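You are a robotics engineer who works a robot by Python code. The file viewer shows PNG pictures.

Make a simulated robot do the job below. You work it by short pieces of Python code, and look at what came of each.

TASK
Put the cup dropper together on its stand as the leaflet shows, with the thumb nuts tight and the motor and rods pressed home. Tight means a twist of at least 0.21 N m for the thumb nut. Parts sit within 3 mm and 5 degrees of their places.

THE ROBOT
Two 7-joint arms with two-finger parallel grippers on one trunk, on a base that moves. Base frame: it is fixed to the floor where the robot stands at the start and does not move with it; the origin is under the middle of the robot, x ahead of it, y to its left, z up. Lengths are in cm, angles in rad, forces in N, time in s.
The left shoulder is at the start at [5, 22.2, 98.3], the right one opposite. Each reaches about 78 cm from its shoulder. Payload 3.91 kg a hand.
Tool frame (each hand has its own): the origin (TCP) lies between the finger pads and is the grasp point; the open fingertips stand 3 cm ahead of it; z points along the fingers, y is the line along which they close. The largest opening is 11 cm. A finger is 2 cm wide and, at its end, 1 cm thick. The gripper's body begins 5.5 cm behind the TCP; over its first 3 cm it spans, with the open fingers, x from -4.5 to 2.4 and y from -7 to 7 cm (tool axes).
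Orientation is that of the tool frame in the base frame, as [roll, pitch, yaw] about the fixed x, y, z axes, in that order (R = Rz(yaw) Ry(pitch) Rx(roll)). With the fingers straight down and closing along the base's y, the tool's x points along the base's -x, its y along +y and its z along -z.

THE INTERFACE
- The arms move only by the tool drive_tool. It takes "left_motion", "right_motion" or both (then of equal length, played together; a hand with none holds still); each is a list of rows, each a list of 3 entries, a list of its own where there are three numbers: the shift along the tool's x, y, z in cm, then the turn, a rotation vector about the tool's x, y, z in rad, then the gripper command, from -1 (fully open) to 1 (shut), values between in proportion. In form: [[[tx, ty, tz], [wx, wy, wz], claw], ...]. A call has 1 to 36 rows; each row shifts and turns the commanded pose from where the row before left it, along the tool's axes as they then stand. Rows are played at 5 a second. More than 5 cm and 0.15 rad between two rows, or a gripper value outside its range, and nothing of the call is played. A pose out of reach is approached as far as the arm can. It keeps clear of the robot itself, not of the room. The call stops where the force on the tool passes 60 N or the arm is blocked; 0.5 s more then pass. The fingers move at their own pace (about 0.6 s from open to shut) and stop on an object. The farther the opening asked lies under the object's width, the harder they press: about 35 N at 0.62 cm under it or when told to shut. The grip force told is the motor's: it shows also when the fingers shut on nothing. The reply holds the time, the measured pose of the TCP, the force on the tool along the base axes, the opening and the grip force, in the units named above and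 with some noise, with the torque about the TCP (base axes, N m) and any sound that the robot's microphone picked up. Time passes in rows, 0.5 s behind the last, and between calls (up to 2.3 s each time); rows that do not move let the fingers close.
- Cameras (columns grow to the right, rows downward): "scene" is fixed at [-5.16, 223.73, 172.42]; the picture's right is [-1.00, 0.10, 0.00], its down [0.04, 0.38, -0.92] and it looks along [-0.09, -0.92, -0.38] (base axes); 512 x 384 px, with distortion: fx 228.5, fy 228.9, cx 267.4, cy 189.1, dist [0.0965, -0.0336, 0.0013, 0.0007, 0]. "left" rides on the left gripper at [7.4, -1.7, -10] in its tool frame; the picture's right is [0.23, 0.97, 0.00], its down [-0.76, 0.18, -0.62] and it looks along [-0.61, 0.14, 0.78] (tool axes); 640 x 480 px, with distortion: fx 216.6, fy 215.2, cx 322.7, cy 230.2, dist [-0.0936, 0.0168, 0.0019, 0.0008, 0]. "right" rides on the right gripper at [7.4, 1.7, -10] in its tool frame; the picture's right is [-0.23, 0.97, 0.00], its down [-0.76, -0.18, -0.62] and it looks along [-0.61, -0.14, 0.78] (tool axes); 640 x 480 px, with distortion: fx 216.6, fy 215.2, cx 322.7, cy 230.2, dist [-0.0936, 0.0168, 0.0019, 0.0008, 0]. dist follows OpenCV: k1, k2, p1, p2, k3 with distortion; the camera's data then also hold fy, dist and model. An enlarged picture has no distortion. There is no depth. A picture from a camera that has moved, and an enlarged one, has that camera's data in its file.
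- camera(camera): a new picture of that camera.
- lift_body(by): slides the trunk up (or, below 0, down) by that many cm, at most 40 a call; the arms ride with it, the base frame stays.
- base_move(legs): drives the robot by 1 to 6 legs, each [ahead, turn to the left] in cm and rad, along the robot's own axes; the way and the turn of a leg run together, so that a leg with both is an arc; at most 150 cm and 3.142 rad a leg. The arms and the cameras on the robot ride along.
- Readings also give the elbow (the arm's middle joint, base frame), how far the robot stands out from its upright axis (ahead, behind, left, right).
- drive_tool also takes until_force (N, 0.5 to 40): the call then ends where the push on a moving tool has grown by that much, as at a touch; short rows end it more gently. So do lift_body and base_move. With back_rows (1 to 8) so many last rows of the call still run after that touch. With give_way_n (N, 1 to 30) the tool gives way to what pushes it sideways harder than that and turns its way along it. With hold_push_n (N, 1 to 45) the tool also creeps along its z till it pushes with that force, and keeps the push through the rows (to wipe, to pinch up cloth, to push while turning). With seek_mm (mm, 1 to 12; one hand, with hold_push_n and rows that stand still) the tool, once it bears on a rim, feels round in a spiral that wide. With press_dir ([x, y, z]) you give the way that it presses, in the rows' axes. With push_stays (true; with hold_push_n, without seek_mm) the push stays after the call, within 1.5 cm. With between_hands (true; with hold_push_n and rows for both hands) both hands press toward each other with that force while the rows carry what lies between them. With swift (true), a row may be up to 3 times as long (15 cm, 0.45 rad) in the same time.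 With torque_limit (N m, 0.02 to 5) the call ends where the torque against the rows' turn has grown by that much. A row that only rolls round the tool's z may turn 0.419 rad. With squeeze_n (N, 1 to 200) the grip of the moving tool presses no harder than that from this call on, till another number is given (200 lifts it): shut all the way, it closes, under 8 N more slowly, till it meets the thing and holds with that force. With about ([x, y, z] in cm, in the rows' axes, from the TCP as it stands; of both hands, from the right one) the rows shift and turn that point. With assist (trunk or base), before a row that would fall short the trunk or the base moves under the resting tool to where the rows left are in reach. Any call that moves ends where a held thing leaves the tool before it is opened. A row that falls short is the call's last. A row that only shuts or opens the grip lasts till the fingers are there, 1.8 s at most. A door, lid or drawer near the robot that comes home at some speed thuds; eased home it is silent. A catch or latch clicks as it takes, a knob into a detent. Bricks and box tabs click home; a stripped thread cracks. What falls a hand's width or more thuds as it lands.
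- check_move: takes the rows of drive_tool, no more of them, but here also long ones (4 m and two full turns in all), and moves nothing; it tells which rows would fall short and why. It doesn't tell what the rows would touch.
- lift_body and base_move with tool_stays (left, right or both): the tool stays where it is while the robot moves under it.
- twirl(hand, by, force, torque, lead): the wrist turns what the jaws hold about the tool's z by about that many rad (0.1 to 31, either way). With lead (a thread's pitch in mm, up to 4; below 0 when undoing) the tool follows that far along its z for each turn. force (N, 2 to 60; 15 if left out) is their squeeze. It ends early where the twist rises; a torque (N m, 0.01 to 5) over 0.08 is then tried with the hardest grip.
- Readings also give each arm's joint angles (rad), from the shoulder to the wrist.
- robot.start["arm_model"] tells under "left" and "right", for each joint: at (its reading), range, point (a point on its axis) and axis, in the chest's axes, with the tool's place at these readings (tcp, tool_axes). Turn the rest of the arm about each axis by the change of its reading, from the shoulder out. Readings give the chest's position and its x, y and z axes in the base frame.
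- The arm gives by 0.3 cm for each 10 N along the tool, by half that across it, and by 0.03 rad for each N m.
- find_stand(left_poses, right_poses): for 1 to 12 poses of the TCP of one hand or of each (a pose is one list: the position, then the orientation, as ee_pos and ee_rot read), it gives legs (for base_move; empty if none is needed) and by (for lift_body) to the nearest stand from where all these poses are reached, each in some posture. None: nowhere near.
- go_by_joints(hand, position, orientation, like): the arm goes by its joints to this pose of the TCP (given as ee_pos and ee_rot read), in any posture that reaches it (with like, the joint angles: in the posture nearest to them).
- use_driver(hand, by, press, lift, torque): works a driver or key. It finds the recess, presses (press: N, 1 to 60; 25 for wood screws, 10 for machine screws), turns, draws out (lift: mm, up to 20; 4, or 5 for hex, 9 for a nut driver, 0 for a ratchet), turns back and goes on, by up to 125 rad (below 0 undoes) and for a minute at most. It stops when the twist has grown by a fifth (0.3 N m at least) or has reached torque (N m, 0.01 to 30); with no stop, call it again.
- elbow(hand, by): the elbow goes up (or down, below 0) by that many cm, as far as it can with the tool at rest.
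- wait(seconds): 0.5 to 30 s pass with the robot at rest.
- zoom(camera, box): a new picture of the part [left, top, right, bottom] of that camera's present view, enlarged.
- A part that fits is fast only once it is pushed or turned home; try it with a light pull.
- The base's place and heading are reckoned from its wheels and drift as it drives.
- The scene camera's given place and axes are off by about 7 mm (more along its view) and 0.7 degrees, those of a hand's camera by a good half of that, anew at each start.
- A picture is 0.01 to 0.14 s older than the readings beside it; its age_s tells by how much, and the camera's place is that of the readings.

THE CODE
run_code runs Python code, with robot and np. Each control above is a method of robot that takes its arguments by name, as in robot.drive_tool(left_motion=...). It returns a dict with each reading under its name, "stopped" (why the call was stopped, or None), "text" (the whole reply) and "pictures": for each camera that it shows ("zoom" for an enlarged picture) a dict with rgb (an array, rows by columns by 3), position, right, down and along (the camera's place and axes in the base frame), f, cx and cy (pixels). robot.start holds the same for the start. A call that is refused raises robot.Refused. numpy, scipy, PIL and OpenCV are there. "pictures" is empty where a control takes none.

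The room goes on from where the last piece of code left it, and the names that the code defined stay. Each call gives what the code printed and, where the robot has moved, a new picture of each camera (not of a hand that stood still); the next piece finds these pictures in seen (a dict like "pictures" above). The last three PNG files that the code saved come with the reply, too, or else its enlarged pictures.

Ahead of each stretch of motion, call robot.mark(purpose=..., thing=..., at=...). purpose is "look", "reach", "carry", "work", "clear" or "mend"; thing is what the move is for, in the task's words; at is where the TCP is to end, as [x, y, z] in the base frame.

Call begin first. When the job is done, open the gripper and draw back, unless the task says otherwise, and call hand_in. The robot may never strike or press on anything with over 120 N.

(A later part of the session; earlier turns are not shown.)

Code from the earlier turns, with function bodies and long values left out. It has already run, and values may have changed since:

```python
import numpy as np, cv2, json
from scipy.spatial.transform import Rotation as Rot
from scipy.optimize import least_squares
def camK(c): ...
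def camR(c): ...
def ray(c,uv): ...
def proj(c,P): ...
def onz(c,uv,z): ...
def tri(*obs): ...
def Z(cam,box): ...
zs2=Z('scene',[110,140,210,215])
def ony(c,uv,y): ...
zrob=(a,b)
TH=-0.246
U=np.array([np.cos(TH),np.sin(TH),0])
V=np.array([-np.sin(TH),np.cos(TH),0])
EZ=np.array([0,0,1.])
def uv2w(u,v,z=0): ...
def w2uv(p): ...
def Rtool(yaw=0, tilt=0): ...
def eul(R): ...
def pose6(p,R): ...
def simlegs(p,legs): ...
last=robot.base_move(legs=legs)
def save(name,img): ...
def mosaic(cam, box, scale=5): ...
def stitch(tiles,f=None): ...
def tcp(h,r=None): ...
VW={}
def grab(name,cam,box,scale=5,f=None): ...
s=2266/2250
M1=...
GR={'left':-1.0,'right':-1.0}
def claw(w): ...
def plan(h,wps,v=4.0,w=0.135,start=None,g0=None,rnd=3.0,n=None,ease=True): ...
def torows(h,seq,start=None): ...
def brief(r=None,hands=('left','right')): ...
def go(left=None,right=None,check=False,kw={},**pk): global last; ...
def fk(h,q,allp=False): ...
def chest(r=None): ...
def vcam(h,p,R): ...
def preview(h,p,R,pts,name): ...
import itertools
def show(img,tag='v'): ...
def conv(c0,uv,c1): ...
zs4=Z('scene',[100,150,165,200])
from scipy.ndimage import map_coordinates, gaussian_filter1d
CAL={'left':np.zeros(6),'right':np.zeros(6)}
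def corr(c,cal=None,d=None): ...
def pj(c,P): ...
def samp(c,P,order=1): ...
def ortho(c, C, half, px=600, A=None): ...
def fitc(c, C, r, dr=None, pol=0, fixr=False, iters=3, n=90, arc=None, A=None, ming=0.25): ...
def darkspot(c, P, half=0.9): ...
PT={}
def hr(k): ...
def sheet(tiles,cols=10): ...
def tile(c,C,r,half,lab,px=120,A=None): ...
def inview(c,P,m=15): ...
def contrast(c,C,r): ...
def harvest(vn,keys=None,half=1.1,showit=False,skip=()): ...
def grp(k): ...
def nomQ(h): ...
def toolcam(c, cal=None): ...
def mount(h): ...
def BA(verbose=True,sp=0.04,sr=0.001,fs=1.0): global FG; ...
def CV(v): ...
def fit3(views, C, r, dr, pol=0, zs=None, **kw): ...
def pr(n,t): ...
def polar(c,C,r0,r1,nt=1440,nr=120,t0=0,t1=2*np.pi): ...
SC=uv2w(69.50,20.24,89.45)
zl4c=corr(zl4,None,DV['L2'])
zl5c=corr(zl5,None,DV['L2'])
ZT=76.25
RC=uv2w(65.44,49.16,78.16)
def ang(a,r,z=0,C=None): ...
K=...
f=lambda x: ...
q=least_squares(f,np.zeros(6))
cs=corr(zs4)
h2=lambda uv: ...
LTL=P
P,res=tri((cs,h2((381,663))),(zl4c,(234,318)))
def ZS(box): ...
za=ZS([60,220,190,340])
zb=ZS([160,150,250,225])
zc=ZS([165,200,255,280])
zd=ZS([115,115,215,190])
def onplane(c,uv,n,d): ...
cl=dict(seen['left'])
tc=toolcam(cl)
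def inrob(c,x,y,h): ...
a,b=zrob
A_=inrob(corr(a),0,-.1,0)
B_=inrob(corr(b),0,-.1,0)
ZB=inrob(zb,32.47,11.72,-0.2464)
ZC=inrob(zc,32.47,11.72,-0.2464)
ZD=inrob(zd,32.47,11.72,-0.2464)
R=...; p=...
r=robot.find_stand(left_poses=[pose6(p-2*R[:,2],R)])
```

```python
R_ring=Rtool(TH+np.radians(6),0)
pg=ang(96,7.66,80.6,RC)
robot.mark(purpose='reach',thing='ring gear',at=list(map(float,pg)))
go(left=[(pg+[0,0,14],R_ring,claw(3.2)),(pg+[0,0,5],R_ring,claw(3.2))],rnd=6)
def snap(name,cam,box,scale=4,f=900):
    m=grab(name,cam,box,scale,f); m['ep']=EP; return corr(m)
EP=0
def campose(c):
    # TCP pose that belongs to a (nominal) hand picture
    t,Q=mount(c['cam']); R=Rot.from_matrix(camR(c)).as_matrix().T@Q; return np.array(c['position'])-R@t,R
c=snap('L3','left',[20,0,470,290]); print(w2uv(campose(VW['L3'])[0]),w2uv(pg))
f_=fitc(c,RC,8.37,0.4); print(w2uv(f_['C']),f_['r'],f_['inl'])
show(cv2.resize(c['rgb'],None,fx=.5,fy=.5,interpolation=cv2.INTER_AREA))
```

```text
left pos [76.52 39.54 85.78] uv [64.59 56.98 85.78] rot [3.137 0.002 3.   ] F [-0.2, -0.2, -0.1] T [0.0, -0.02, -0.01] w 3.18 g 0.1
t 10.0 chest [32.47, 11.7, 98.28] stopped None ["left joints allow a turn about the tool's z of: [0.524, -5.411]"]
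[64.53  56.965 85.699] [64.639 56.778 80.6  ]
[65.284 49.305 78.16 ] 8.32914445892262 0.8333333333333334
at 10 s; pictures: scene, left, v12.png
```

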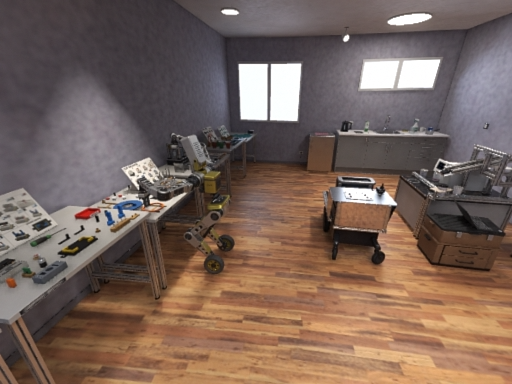

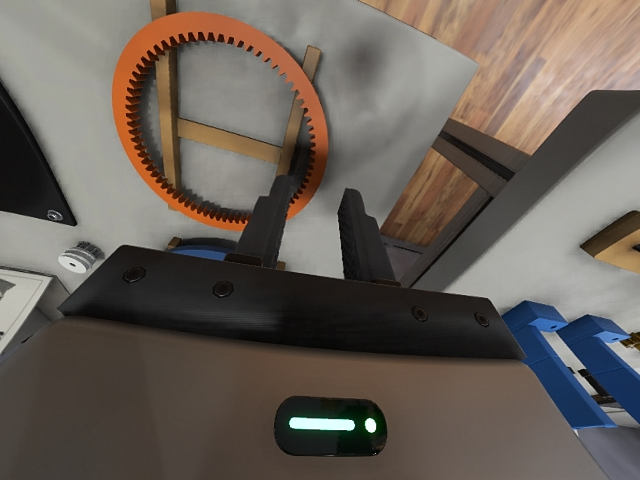

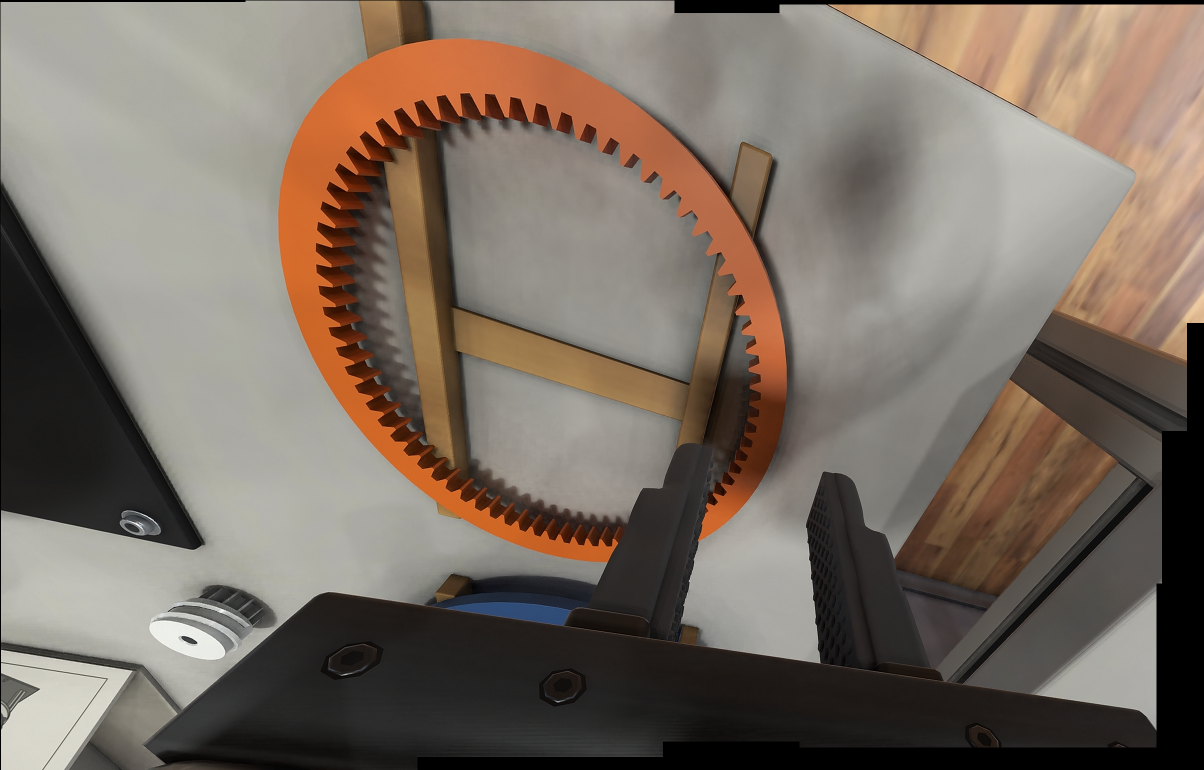

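```python
def edges(c,C,r,dr,pol=0,n=120,arc=None,A=None,ming=0.25):
    a,b=(U,V) if A is None else A
    th=np.linspace(0,2*np.pi,n,endpoint=False) if arc is None else np.linspace(arc[0],arc[1],n)
    D=np.cos(th)[:,None]*a+np.sin(th)[:,None]*b; rr=np.linspace(r-dr,r+dr,81); I=samp(c,C+rr[None,:,None]*D[:,None,:])
    pxs=np.linalg.norm(C-c['position'])/c['f']; G=gaussian_filter1d(I,max(1.0,0.8*pxs/(rr[1]-rr[0])),axis=1,order=1,mode='nearest')
    g=np.nan_to_num(np.linalg.norm(G,axis=2) if np.isscalar(pol) and pol==0 else (pol*G).sum(2)); k=g[:,1:-1].argmax(1)+1; i=np.arange(n); g0,g1,g2=g[i,k-1],g[i,k],g[i,k+1]
    re=np.interp(k+np.clip(0.5*(g0-g2)/np.minimum(g0-2*g1+g2,-1e-9),-.5,.5),np.arange(81),rr); ok=(g1>ming*np.percentile(g1,75))&(k>1)&(k<79)
    return (C+re[:,None]*D)[ok]
def basis(n):
    a=U-n*(U@n); a/=np.linalg.norm(a); return a,np.cross(n,a)
def fitpose(c,C,r,dr,n0=EZ,tilt=True,iters=4,**kw):
    # circle of known radius, free in 3D (and in tilt), from one view
    C=np.array(C,float); n=np.array(n0,float); o=c['position']
    for it in range(iters):
        a,b=basis(n); E=edges(c,C,r,dr,A=(a,b),**kw)-o; pxs=np.linalg.norm(C-o)/c['f']
        def f(x):
            nn=n+(x[3]*a+x[4]*b)*tilt; nn=nn/np.linalg.norm(nn); CC=C+x[:3]; P=o+E*(((CC-o)@nn)/(E@nn))[:,None]
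            return np.r_[np.linalg.norm(P-CC,axis=1)-r,x[3:]*1e-3]
        x=least_squares(f,np.zeros(5),loss='soft_l1',f_scale=pxs).x; x=least_squares(f,x,loss='cauchy',f_scale=pxs*.7).x
        res=f(x)[:-2]; C=C+x[:3]; n=n+(x[3]*a+x[4]*b)*tilt; n/=np.linalg.norm(n); dr=max(dr*.5,4*pxs)
    return dict(C=C,n=n,inl=int((np.abs(res)<1.2*pxs).sum()),tot=len(res),med=np.median(np.abs(res)))
def pp(n,f): print(n,w2uv(f['C']).round(3),'normal(u,v)',(w2uv(f['n'])[:2]).round(4),f['inl'],f['tot'],round(f['med'],4))
pp('ring L3',fitpose(c,RC,8.37,0.3)); pp('ring L1',fitpose(CV('L1'),RC,8.37,0.3))
pp('stand L1',fitpose(CV('L1'),SC,4.59,0.2,pol=1))
f3=fitpose(c,RC,8.37,0.3,tilt=False); pp('flat',f3)
# side view of the far teeth: unroll the cylinder of the tooth tips
def cyl(c,C,r,z0,z1,t0,t1,nt=900,nz=150):
    th=np.radians(np.linspace(t0,t1,nt)); zz=np.linspace(z1,z0,nz); D=np.cos(th)[:,None]*U+np.sin(th)[:,None]*V
    return np.nan_to_num(samp(c,C+r*D[None]+zz[:,None,None]*EZ)).clip(0,255).astype(np.uint8)
show(np.vstack([cyl(c,f3['C'],7.02,-1.2,.3,270,350,nz=225),cyl(CV('L1'),SC,8.44,-.5,1,260,340,nz=225)]))
```

```text
ring L3 [65.316 49.277 78.069] normal(u,v) [-0.002  0.001] 102 111 0.0029
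ring L1 [65.44  49.158 78.193] normal(u,v) [0.002 0.002] 120 120 0.0027
stand L1 [69.485 20.278 89.471] normal(u,v) [-0.    -0.001] 120 120 0.0027
flat [65.32  49.276 78.077] normal(u,v) [0. 0.] 102 111 0.0026
at 10 s; pictures: v13.png
```

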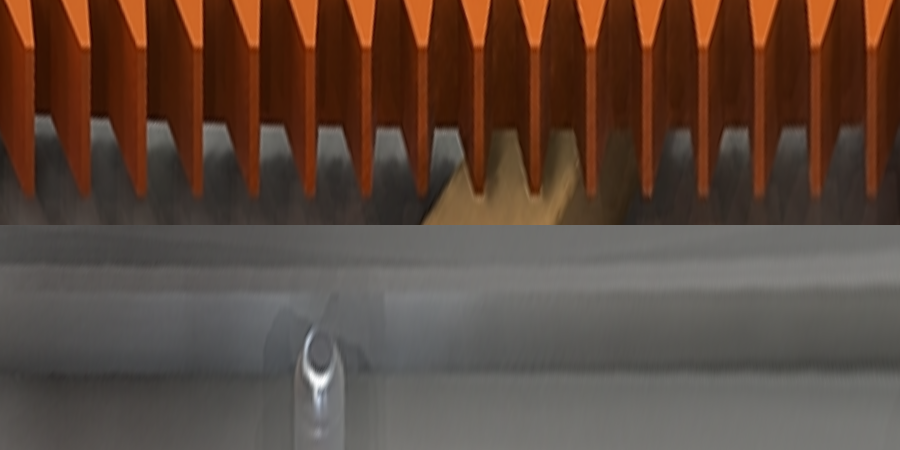

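```python
CMD={}
def sync(h):
    c=dict(robot.camera(camera=h)['pictures'][h]); c['cam']=h; CMD[h]=campose(c); return CMD[h]
def go(left=None,right=None,check=False,kw={},quiet=False,**pk):
    global last
    W={h:x for h,x in (('left',left),('right',right)) if x}
    for h in W:
        if h not in CMD: sync(h)
    seqs={h:plan(h,x,start=CMD[h],**pk) for h,x in W.items()}
    N=max(len(s) for s in seqs.values())
    if len(W)>1:
        pk2=dict(pk); pk2['n']=N; seqs={h:plan(h,x,start=CMD[h],**pk2) for h,x in W.items()}
    rows={h+'_motion':torows(h,s,CMD[h]) for h,s in seqs.items()}
    if check:
        r=robot.check_move(**{k:v[:36] for k,v in rows.items()}); print(N,'rows:',r['text']); return r
    for i in range(0,N,36):
        last=robot.drive_tool(**{k:v[i:i+36] for k,v in rows.items()},**kw)
        if last['stopped']: break
    for h in W:
        GR[h]=seqs[h][-1][2]; CMD[h]=seqs[h][-1][:2]
        if last['stopped'] or np.linalg.norm(tcp(h)[0]-CMD[h][0])>0.5 or any(k in kw for k in ('hold_push_n','give_way_n')): CMD[h]=tcp(h)
    if not quiet: brief(hands=W.keys())
    return last
def grip(h,g,n=1,quiet=False,**kw):
    global last
    last=robot.drive_tool(**{h+'_motion':[[[0,0,0],[0,0,0],float(g)]]*n},**kw); GR[h]=g
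    if not quiet: brief(hands=[h])
    return last
def mark(p,t,at): robot.mark(purpose=p,thing=t,at=[round(float(x),2) for x in at])
RC=uv2w(65.33,49.27,78.09)
sync('left'); pg=ang(96,7.67,80.45,RC)
mark('reach','ring gear',pg)
go(left=[(pg,R_ring,None)],v=2.5)
grip('left',1.0)
mark('carry','ring gear',pg+[0,0,3])
go(left=[(pg+[0,0,3],R_ring,None)],v=1.5)
```

```text
left pos [76.68 39.37 80.33] uv [64.78 56.86 80.33] rot [-3.135 -0.001  2.998] F [-0.5, 0.3, 0.0] T [0.0, 0.01, 0.03] w 3.18 g 0.2
t 11.2 chest [32.29, 11.77, 98.47] stopped None ["left joints allow a turn about the tool's z of: [0.524, -5.411]"]
left pos [76.75 39.39 80.32] uv [64.85 56.89 80.32] rot [-3.136  0.001  3.001] F [0.0, -0.3, 0.0] T [0.04, 0.01, -0.01] w 1.31 g 35.3
t 11.8 chest [32.29, 11.77, 98.47] stopped None ["left joints allow a turn about the tool's z of: [0.524, -5.411]"]
left pos [76.5  39.5  83.47] uv [64.58 56.94 83.47] rot [-3.136  0.001  2.999] F [-0.6, 0.3, -0.6] T [0.08, -0.04, -0.02] w 1.3 g 34.9
t 13.1 chest [32.29, 11.77, 98.47] stopped None ["left joints allow a turn about the tool's z of: [0.524, -5.411]"]
at 13 s; pictures: scene, left
```

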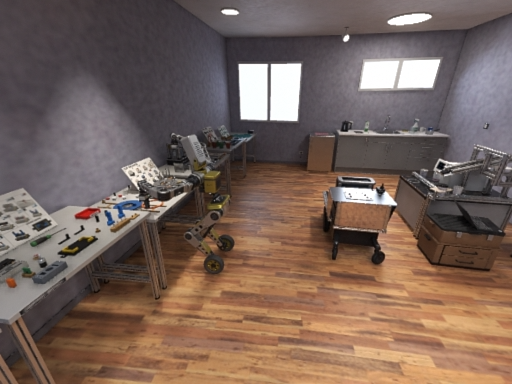

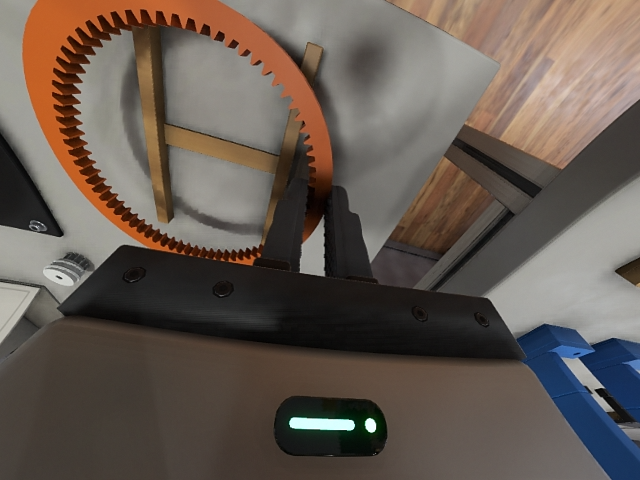

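```python
c=snap('L4','left',[10,0,370,290]); p,R=campose(VW['L4']); print('tcp',w2uv(p),'cmd',w2uv(CMD['left'][0]),eul(R))
f_=fitpose(c,RC+[0,0,3],8.37,0.5,iters=6,n=180); pp('ring',f_)
ringT=(R.T@(f_['C']-p),R.T@f_['n']); print('in tool',ringT)
show(ortho(c,f_['C'],10,600,basis(f_['n'])))
```

```text
tcp [64.658 56.988 83.532] cmd [64.528 56.898 83.45 ] [-3.137 -0.     2.999]
ring [65.222 49.378 81.181] normal(u,v) [-0.005  0.004] 84 106 0.0051
in tool (array([ 0.224, -7.616,  2.388]), array([ 0.004,  0.   , -1.   ]))
at 13 s; pictures: v14.png
```

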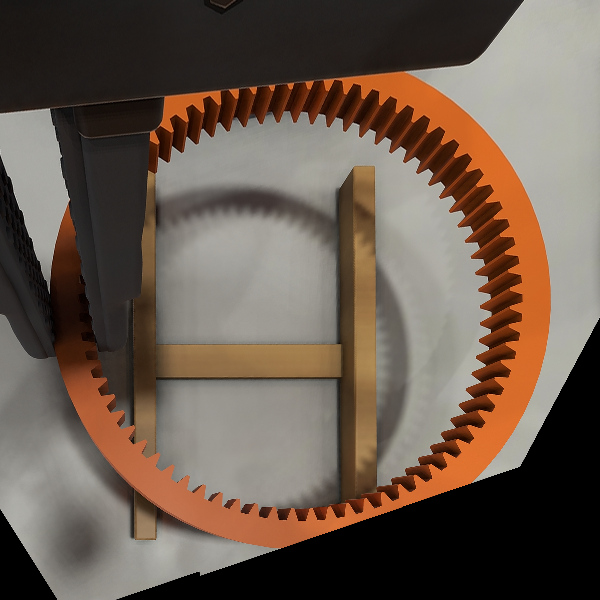

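```python
pr_=np.array([SC[0],SC[1],92.0])-R_ring@ringT[0]
mark('carry','ring gear',pr_-[0,0,1.4])
p0=CMD['left'][0]
go(left=[(np.r_[p0[:2]*.8+pr_[:2]*.2,102],R_ring,None),(np.r_[pr_[:2],102],R_ring,None),(pr_+[0,0,0.0],R_ring,None)],rnd=3.5,v=3.5)
```

```text
left pos [73.97 10.18 94.64] uv [69.26 27.89 94.64] rot [-3.136  0.001  2.999] F [-0.1, -0.6, -0.6] T [0.03, 0.04, 0.03] w 1.31 g 35.0
t 16.6 chest [32.39, 11.66, 98.39] stopped None ["left joints allow a turn about the tool's z of: [1.222, -5.236]"]
at 17 s; pictures: scene, left
```

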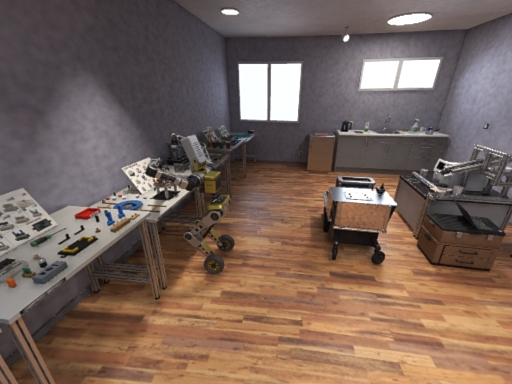

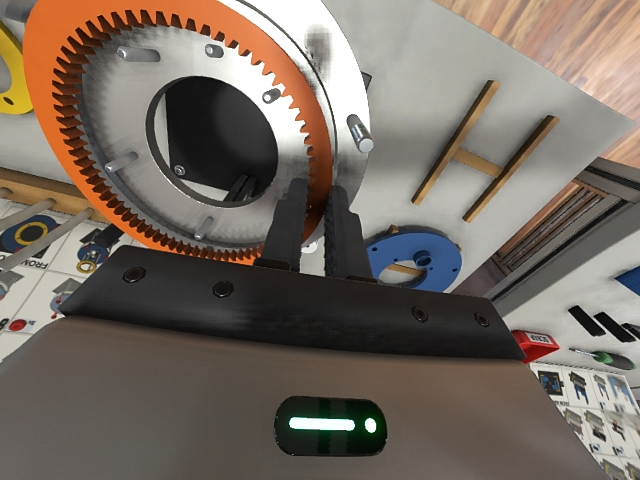

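```python
c=snap('L5','left',[10,0,370,290]); p,R=campose(VW['L5']); print('tcp',w2uv(p),'cmd',w2uv(CMD['left'][0]),eul(R))
fr=fitpose(c,p+R@ringT[0],8.37,0.25,iters=5,n=180); pp('ring',fr); print(R.T@(fr['C']-p))
fs=fitpose(c,SC,4.59,0.4,pol=1,iters=5); pp('stand',fs)
fs=fitpose(c,SC,4.59,0.4,pol=1,iters=5,tilt=False); pp('stand',fs)
show(cv2.resize(c['rgb'],None,fx=.5,fy=.5,interpolation=cv2.INTER_AREA))
```

```text
tcp [69.262 27.804 94.642] cmd [68.927 27.838 94.388] [-3.136 -0.001  2.999]
ring [69.865 20.174 92.308] normal(u,v) [-0.     0.002] 89 106 0.0033
[ 0.183 -7.638  2.377]
stand [69.448 20.212 89.375] normal(u,v) [-0.002  0.001] 115 119 0.0036
stand [69.448 20.215 89.384] normal(u,v) [0. 0.] 114 119 0.0036
at 17 s; pictures: v15.png
```

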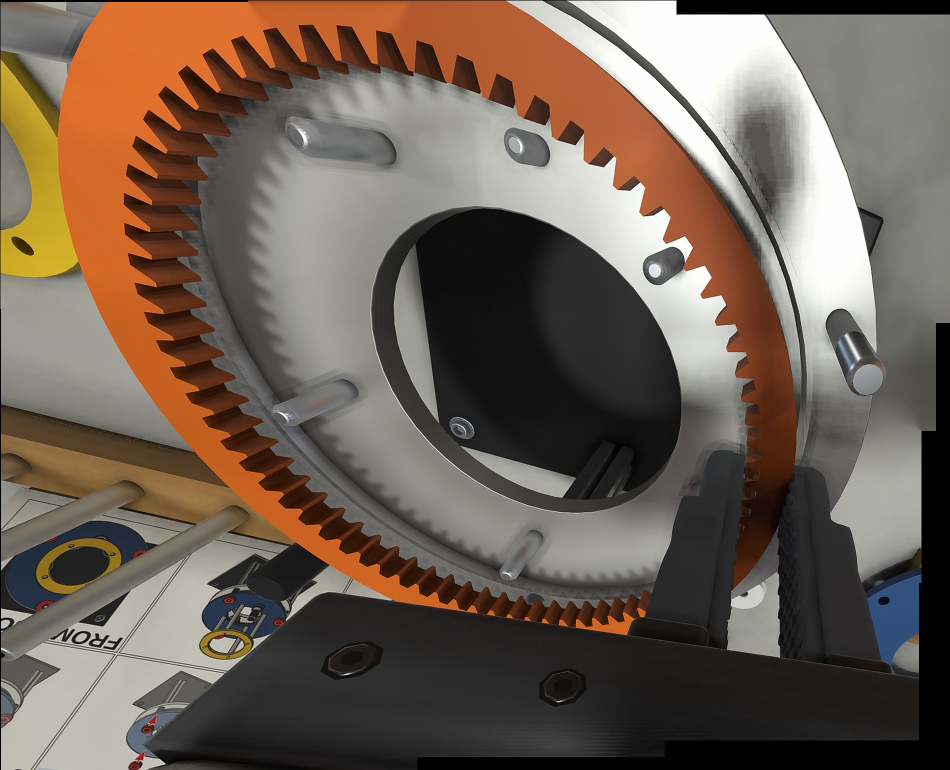

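```python
def rel(h,d,rot=None,about=None,g=None,**k):
    p,R=CMD[h]; d=np.array(d,float)
    if rot is not None:
        Q=Rot.from_rotvec(rot).as_matrix(); a=p if about is None else np.array(about); p=a+Q@(p-a); R=Q@R
    return go(**{h:[(p+d,R,g)]},**k)
d=fs['C']-fr['C']; d[2]=-1.05
rel('left',d,v=0.6)
def ringchk(n):
    global c,fr,fs
    c=snap(n,'left',[10,0,370,290]); p,R=campose(VW[n]); print('tcp',w2uv(p),'cmd',w2uv(CMD['left'][0]),eul(R))
    fr=fitpose(c,p+R@ringT[0],8.37,0.25,iters=5,n=180); pp('ring',fr)
    fs=fitpose(c,SC,4.59,0.4,pol=1,iters=5,tilt=False); pp('stand',fs); print('d',w2uv(fs['C']-fr['C']))
ringchk('L6')
```

```text
left pos [73.65 10.42 93.56] uv [68.9  28.04 93.56] rot [-3.136 -0.001  2.999] F [-0.4, 0.1, -0.9] T [0.06, 0.01, 0.0] w 1.31 g 35.2
t 17.8 chest [32.39, 11.66, 98.39] stopped None ["left joints allow a turn about the tool's z of: [1.222, -5.236]"]
tcp [68.719 27.95  93.521] cmd [68.51  27.879 93.338] [-3.137 -0.     3.   ]
ring [69.149 20.445 91.122] normal(u,v) [-0.017  0.018] 78 100 0.0091
stand [69.394 20.325 89.387] normal(u,v) [0. 0.] 113 116 0.0044
d [ 0.246 -0.119 -1.735]
at 18 s; pictures: scene, left, 189_zoom.png, 190_zoom.png, 191_zoom.png
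```

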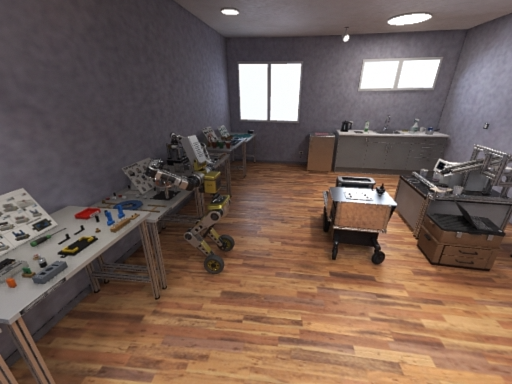

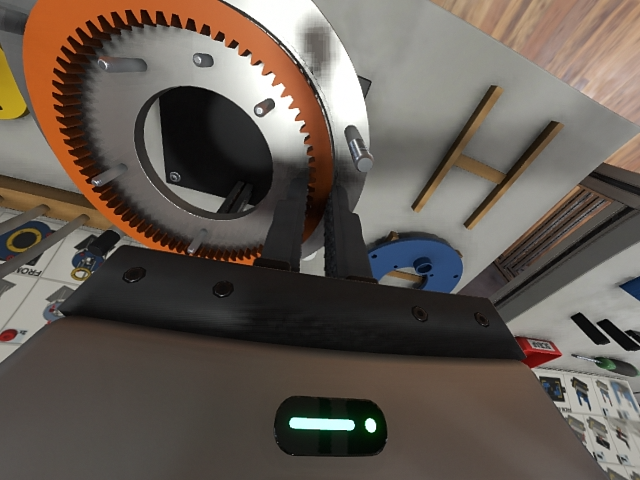

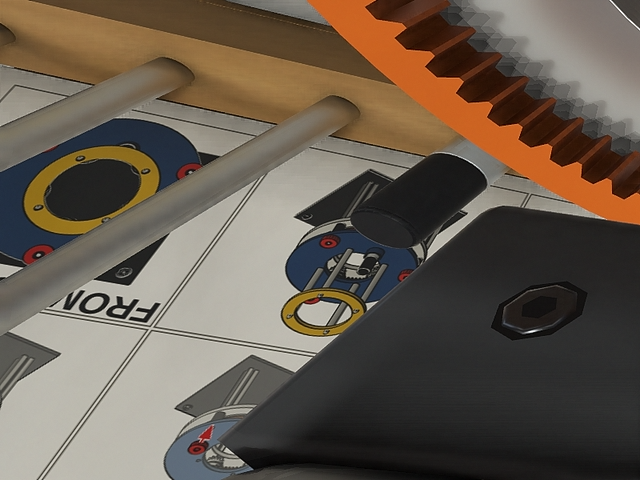

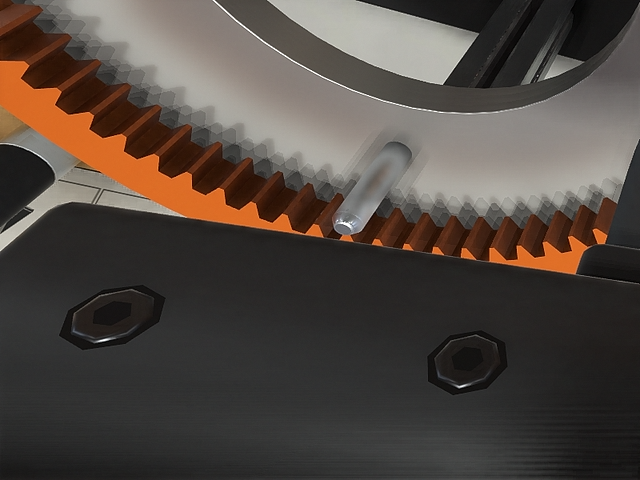

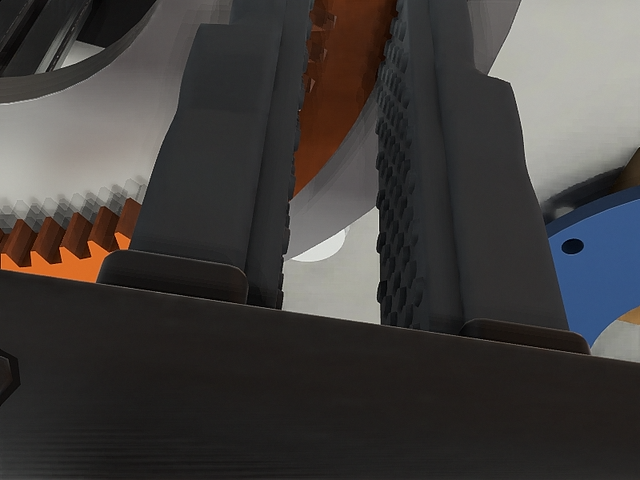

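```python
ORG=np.array([-1,0.0,1.0])
p,R=campose(VW['L6'])
fr=fitpose(c,p+R@ringT[0],8.37,0.2,iters=5,n=180,pol=ORG); pp('ring',fr); print(R.T@(fr['C']-p),'d',w2uv(fs['C']-fr['C']))
c5=corr(VW['L5']); p5,R5=campose(VW['L5']); f5=fitpose(c5,p5+R5@ringT[0],8.37,0.2,iters=5,n=180,pol=ORG); pp('ring5',f5); print(R5.T@(f5['C']-p5))
def draw(c,circles=(),box=None,sc=1.0,pts=()):
    im=c['rgb'].copy(); th=np.linspace(0,2*np.pi,120)
    for C,r,n,col in circles:
        a,b=basis(np.array(n,float)); uv=pj(c,C+r*(np.cos(th)[:,None]*a+np.sin(th)[:,None]*b)); cv2.polylines(im,[(uv*16).astype(np.int32)],True,col,1,cv2.LINE_AA,4)
    for P in pts:
        uv=pj(c,P); cv2.drawMarker(im,(int(round(uv[0])),int(round(uv[1]))),(255,0,255),0,12)
    if box is not None:
        x0,y0,x1,y1=[int(b) for b in box]; im=im[max(y0,0):y1,max(x0,0):x1]
    return cv2.resize(im,None,fx=sc,fy=sc,interpolation=cv2.INTER_AREA if sc<1 else cv2.INTER_CUBIC)
show(draw(c,[(fr['C'],8.37,fr['n'],(0,255,0)),(fs['C']+[0,0,.55],8.44,EZ,(0,0,255)),(fs['C']+[0,0,.55],8.64,EZ,(0,0,255))],(1200,0,1750,1100),0.7))
```

```text
ring [69.342 20.32  91.178] normal(u,v) [-0. -0.] 102 107 0.0024
[ 0.179 -7.643  2.376] d [ 0.053  0.006 -1.791]
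ring5 [69.869 20.172 92.308] normal(u,v) [-0.     0.001] 87 99 0.0031
[ 0.178 -7.641  2.377]
at 18 s; pictures: v16.png
```

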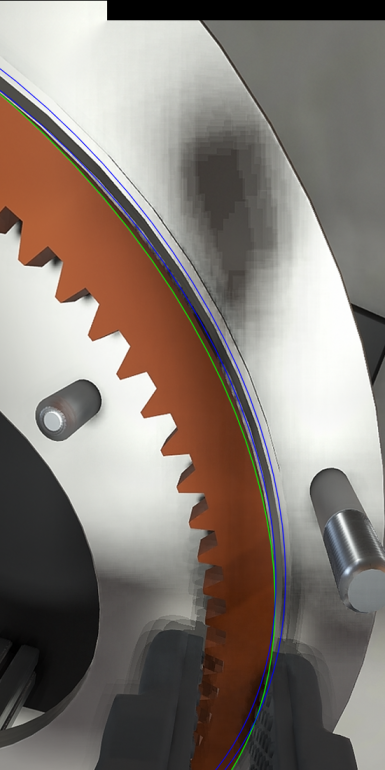

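```python
rel('left',uv2w(0.04,0,-0.75),v=0.15,ease=False,kw=dict(until_force=4))
c=snap('L7','left',[10,0,370,290]); p,R=campose(VW['L7']); print('tcp',w2uv(p))
fr=fitpose(c,p+R@ringT[0],8.37,0.25,iters=5,n=180,pol=ORG); pp('ring',fr)
fs=fitpose(c,SC,4.59,0.4,pol=1,iters=5,tilt=False); pp('stand',fs); print('d',w2uv(fs['C']-fr['C']))
show(draw(c,[(fr['C'],8.37,fr['n'],(0,255,0))],None,0.35))
```

```text
left pos [73.48 10.37 92.83] uv [68.74 27.95 92.83] rot [-3.136  0.001  2.999] F [-0.5, -0.3, 0.9] T [0.08, 0.04, 0.01] w 1.31 g 35.2
t 19.3 chest [32.38, 11.65, 98.34] stopped None ["left joints allow a turn about the tool's z of: [1.222, -5.236]"]
tcp [68.719 27.789 92.88 ]
ring [69.331 20.156 90.549] normal(u,v) [-0.001  0.001] 104 106 0.0021
stand [69.398 20.212 89.366] normal(u,v) [0. 0.] 110 115 0.0052
d [ 0.067  0.057 -1.182]
at 19 s; pictures: scene, left, v17.png
```

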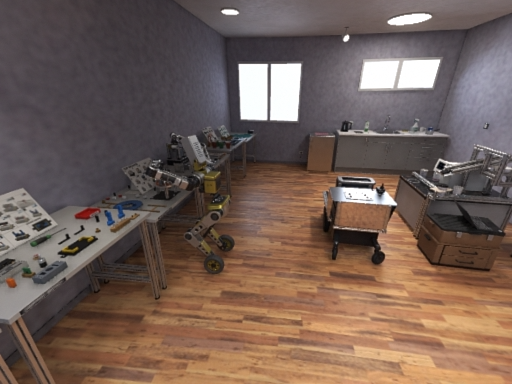

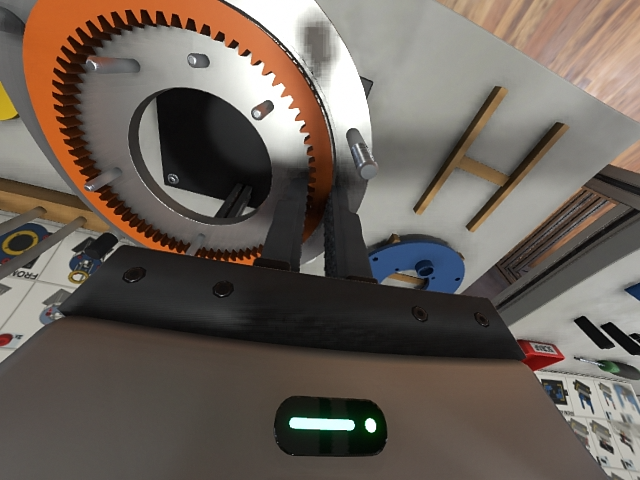

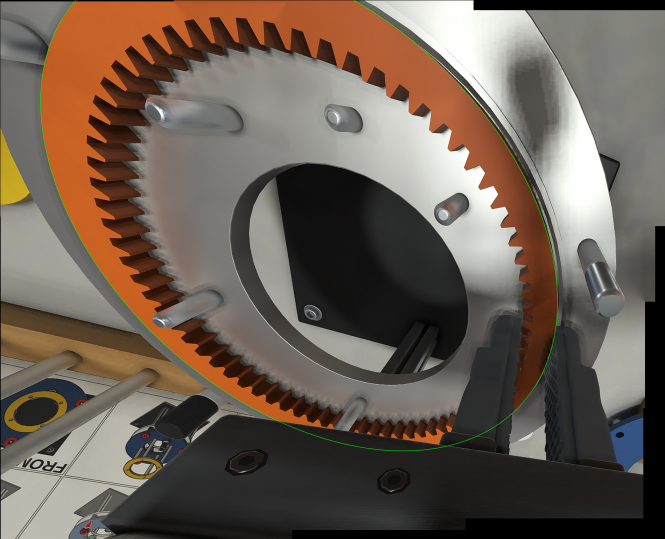

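```python
mark('clear','ring gear',CMD['left'][0]+[0,0,6])
grip('left',claw(2.3),quiet=True)
rel('left',[0,0,6],g=claw(2.6),v=3)
c=snap('L8','left',[10,0,370,290]); p,R=campose(VW['L8']); print('tcp',w2uv(p),'cmd',w2uv(CMD['left'][0]))
fr=fitpose(c,SC+[0,0,.95],8.37,0.25,iters=5,n=180,pol=ORG); pp('ring',fr)
fs=fitpose(c,SC,4.59,0.4,pol=1,iters=5,tilt=False); pp('stand',fs); print('d',w2uv(fs['C']-fr['C']))
pl_=polar(c,fr['C'],6.6,7.8); sig=pl_[55:70,:,0].astype(float).mean(0)-pl_[55:70,:,2].astype(float).mean(0); F=np.abs(np.fft.rfft(sig)); print('teeth',F[40:120].argmax()+40)
show(np.hstack([ortho(c,fr['C'],10,600),ortho(c,fs['C']+[0,0,2.4],10,600)]))
```

```text
left pos [73.45 10.45 98.96] uv [68.69 28.02 98.96] rot [-3.136  0.001  3.001] F [-0.1, -0.7, -0.8] T [0.03, 0.0, -0.01] w 2.61 g 0.1
t 21.1 chest [32.45, 11.63, 98.21] stopped None ["left joints allow a turn about the tool's z of: [1.222, -5.411]"]
tcp [68.622 28.113 98.862] cmd [68.55  27.879 98.588]
ring [69.252 20.258 90.447] normal(u,v) [-0.002  0.003] 164 164 0.0023
stand [69.346 20.352 89.468] normal(u,v) [0. 0.] 115 118 0.0036
d [ 0.094  0.094 -0.978]
teeth 72
at 21 s; pictures: scene, left, v18.png
```

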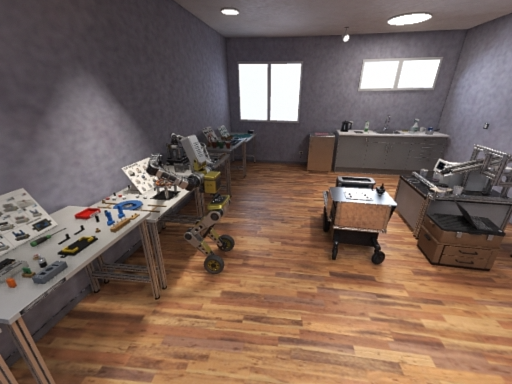

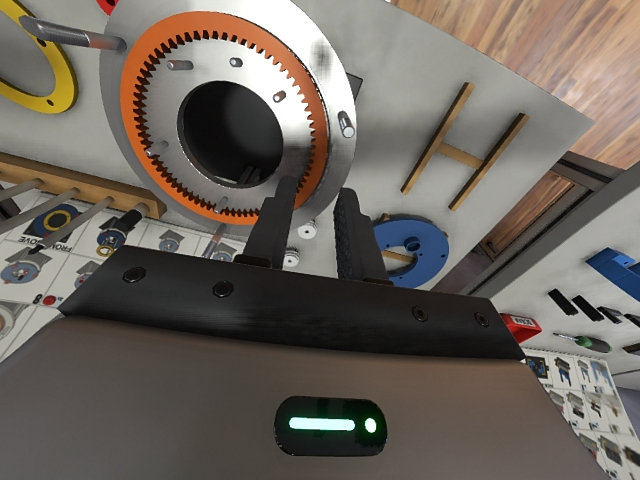

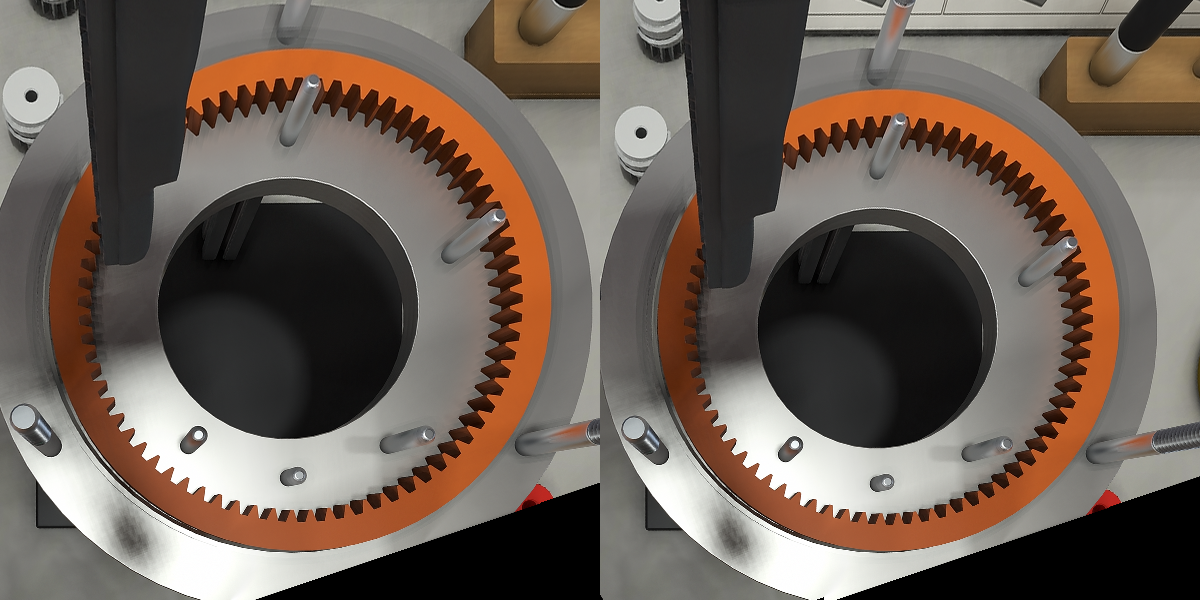

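```python
a=polar(c,fr['C'],6.8,8.8,nt=1100,nr=400,t0=np.radians(170),t1=np.radians(210))
b=polar(c,fs['C']+[0,0,.55],8.0,9.0,nt=1100,nr=200,t0=0,t1=2*np.pi)
for r_ in (7.0,7.2,7.4,8.37): a[int((r_-6.8)*200),::6]=(0,255,0)
for r_ in (8.4,8.5,8.6): b[int((r_-8.0)*200),::6]=(0,255,0)
c3=corr(VW['L4']); g=ortho(c3,PT['g1']+[0,0,-1.2],3,1,None)
uv=pj(c3,PT['g1']+[0,0,-1.2]).astype(int); gi=cv2.resize(c3['rgb'][uv[1]-100:uv[1]+100,max(uv[0]-180,0):uv[0]+180],(550,305),interpolation=cv2.INTER_CUBIC)
uv=pj(zl4c,PT['g3']+[0,0,-1.2]).astype(int); gj=cv2.resize(zl4c['rgb'][uv[1]-50:uv[1]+50,uv[0]-90:uv[0]+90],(550,305),interpolation=cv2.INTER_CUBIC)
show(np.vstack([a,b,np.hstack([gi,gj])]))
```

```text
at 21 s; pictures: v19.png
```

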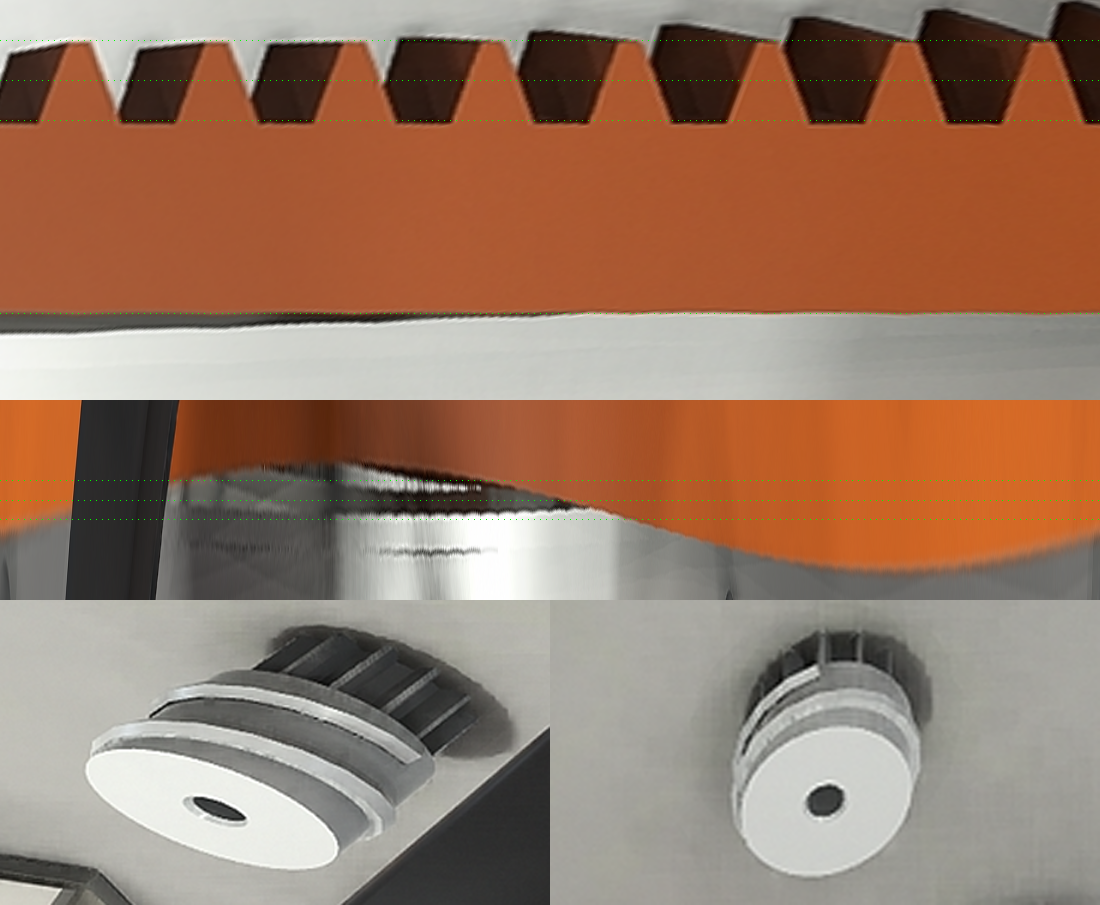

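```python
z1=ZS([145,150,197,189]); z2=ZS([165,135,217,174])
p,R=campose(VW['L8'])
im=draw(z1,pts=[p,p+R@[7.4,-1.7,-10],p+R@[0,0,-19],p+R@[0,0,3]])
p2,R2=tcp('right'); im2=draw(z2,pts=[p2,p2+R2@[7.4,1.7,-10],p2+R2@[0,0,-19]])
show(cv2.resize(np.hstack([im,im2]),None,fx=1.3,fy=1.3,interpolation=cv2.INTER_CUBIC))
```

```text
at 21 s; pictures: v20.png
```

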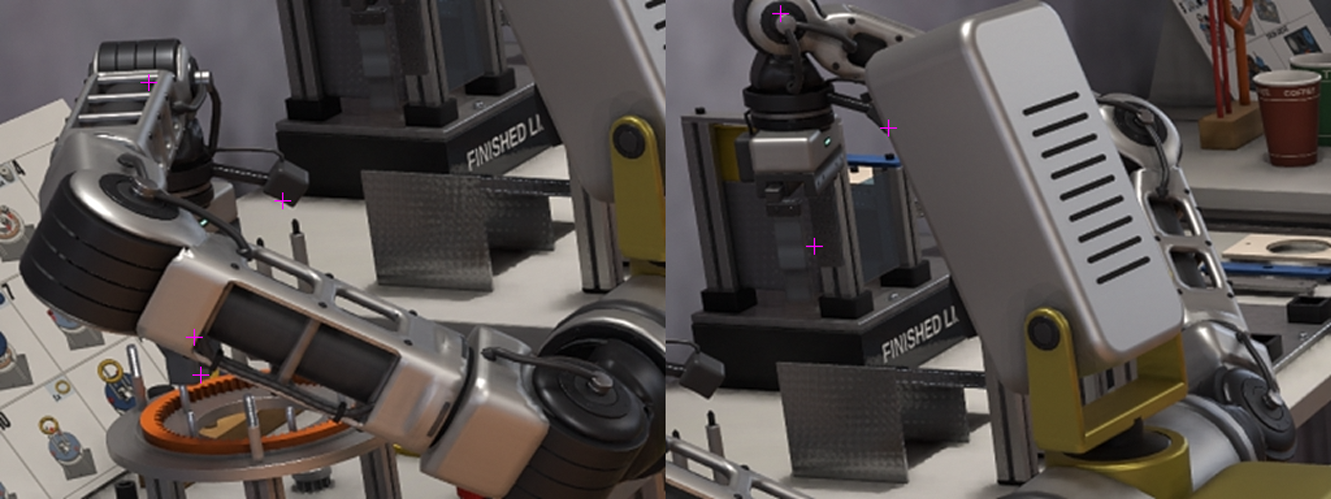

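```python
def brief(r=None,hands=('left','right')):
    r=r or last
    for h in hands:
        p,R=tcp(h,r)
        print(h,'uv',w2uv(p).round(2),'rot',np.array(r[h+'_ee_rot']),'F',r[h+'_wrist_force'],'T',r[h+'_ft_torque'],'w',r[h+'_gripper_width'],'g',r[h+'_grasp_force'],'elbow',w2uv(r[h+'_elbow']).round(0),'q',np.round(r[h+'_joint angles'],2))
    extra=[l for l in r['text'].split('\n') if not any(l.startswith(k) for k in ['left_','right_','trunk','robot x','stands','chest','time','left joints allow','right joints allow'])]
    print('t',r['time'],'chest',w2uv(r['chest position']).round(2),'stopped',r['stopped'],extra)
def ok(**k):
    import io,contextlib
    b=io.StringIO()
    with contextlib.redirect_stdout(b): r=go(check=True,**k)
    if 'every row is in reach' not in r['text']: print(b.getvalue()); return False
    return True
def roi(cam,P,half,pose=None):
    # box in the camera's raw picture round a 3D point
    c=dict(robot.camera(camera=cam)['pictures'][cam]); c['cam']=cam; c=corr(c)
    Q=np.array([P+half*np.array(d) for d in itertools.product((-1,1),(-1,1),(-.6,.6))]); uv=proj(c,Q)
    return [max(uv[:,0].min(),0),max(uv[:,1].min(),0),min(uv[:,0].max(),640),min(uv[:,1].max(),480)]
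def crop(c,P,half,px=360,circles=(),pts=()):
    uv=pj(c,P); s_=half*c['f']/((P-c['position'])@c['along']); im=draw(c,circles,pts=pts)
    M=np.array([[px/2/s_,0,px/2-uv[0]*px/2/s_],[0,px/2/s_,px/2-uv[1]*px/2/s_]]); return cv2.warpAffine(im,M,(px,px),flags=cv2.INTER_CUBIC)
GTOP=78.80
sync('left')
Rg=Rtool(TH-0.35,0); pg=np.r_[PT['g1'][:2],GTOP-1.2+3]
wp=[(uv2w(83,33,99),Rg,claw(4.8)),(pg+[0,0,3.5],Rg,None)]
if ok(left=wp+[(pg,Rg,None)],rnd=6):
    mark('reach','gear 1',pg); go(left=wp,rnd=6)
    c=snap('L9','left',roi('left',PT['g1'],4),5,1000)
    f1=fitc(c,darkspot(c,PT['g1']),0.335,0.2,pol=1); f2=fitpose(c,f1['C']+[0,0,.05],1.576,0.12,tilt=False,pol=-1); print(w2uv(f1['C']),f1['r']); pp('gear',f2)
    show(crop(c,f2['C'],4,600,[(f2['C'],1.576,EZ,(0,255,0))]))
```

```text
left uv [85.65 30.82 84.04] rot [ 3.141 -0.005  2.548] F [0.0, -0.1, 0.7] T [0.01, 0.02, 0.0] w 4.81 g 0.1 elbow [ 62.  48. 104.] q [ 1.79  0.27 -1.84  1.   -1.28  1.52 -2.8 ]
t 23.5 chest [28.64 19.18 98.26] stopped None []
[85.593 31.106 78.753] 0.33483338941316587
gear [85.639 31.101 78.72 ] normal(u,v) [0. 0.] 90 97 0.0017
at 23 s; pictures: scene, left, v21.png
```

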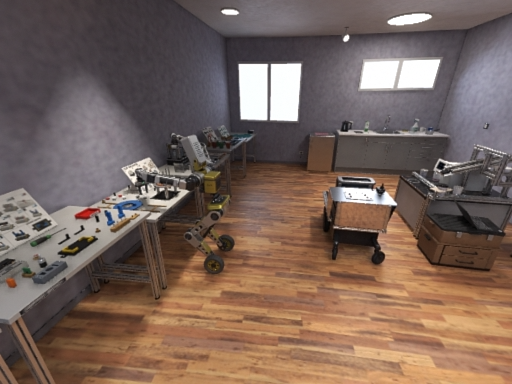

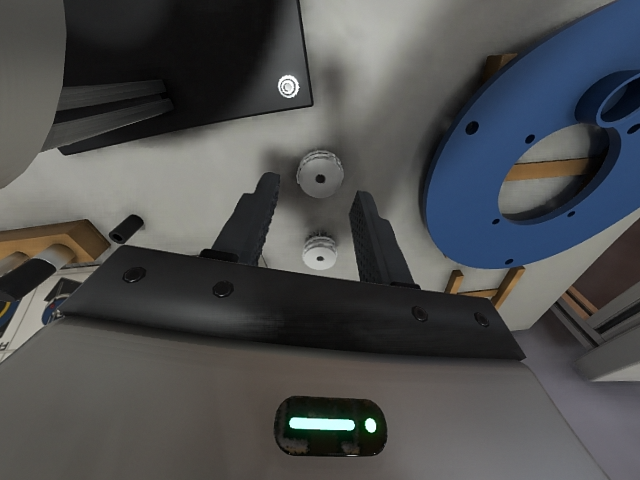

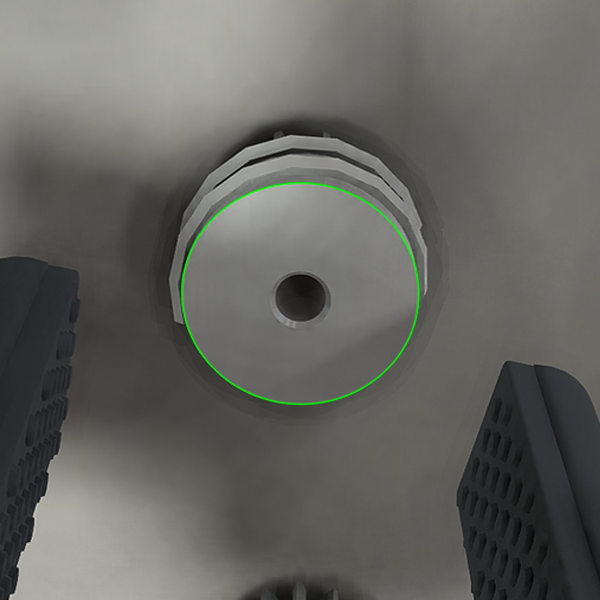

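```python
p,R=campose(VW['L9']); G0=np.r_[f2['C'][:2],78.76]
mark('reach','gear 1',G0+[0,0,1.8])
rel('left',G0+[0,0,1.8]-p,v=2,quiet=True)
grip('left',1.0)
c=snap('L10','left',[270,140,380,260],6,1300); p,R=campose(VW['L10'])
f2=fitpose(c,G0,1.576,0.3,tilt=False,pol=-1); pp('gear',f2); print('in tool',R.T@(f2['C']-p))
show(crop(c,f2['C'],3,600,[(f2['C'],1.576,EZ,(0,255,0))]))
```

```text
left uv [85.55 31.1  80.56] rot [ 3.141 -0.003  2.548] F [0.6, -0.5, 0.7] T [0.01, -0.02, -0.02] w 3.35 g 34.8 elbow [ 62.  48. 103.] q [ 1.73  0.29 -1.86  1.02 -1.31  1.46 -2.79]
t 25.6 chest [28.65 19.18 98.26] stopped None []
gear [85.635 31.141 78.73 ] normal(u,v) [0. 0.] 65 82 0.0046
in tool [-0.04  -0.002  1.785]
at 26 s; pictures: scene, left, v22.png
```

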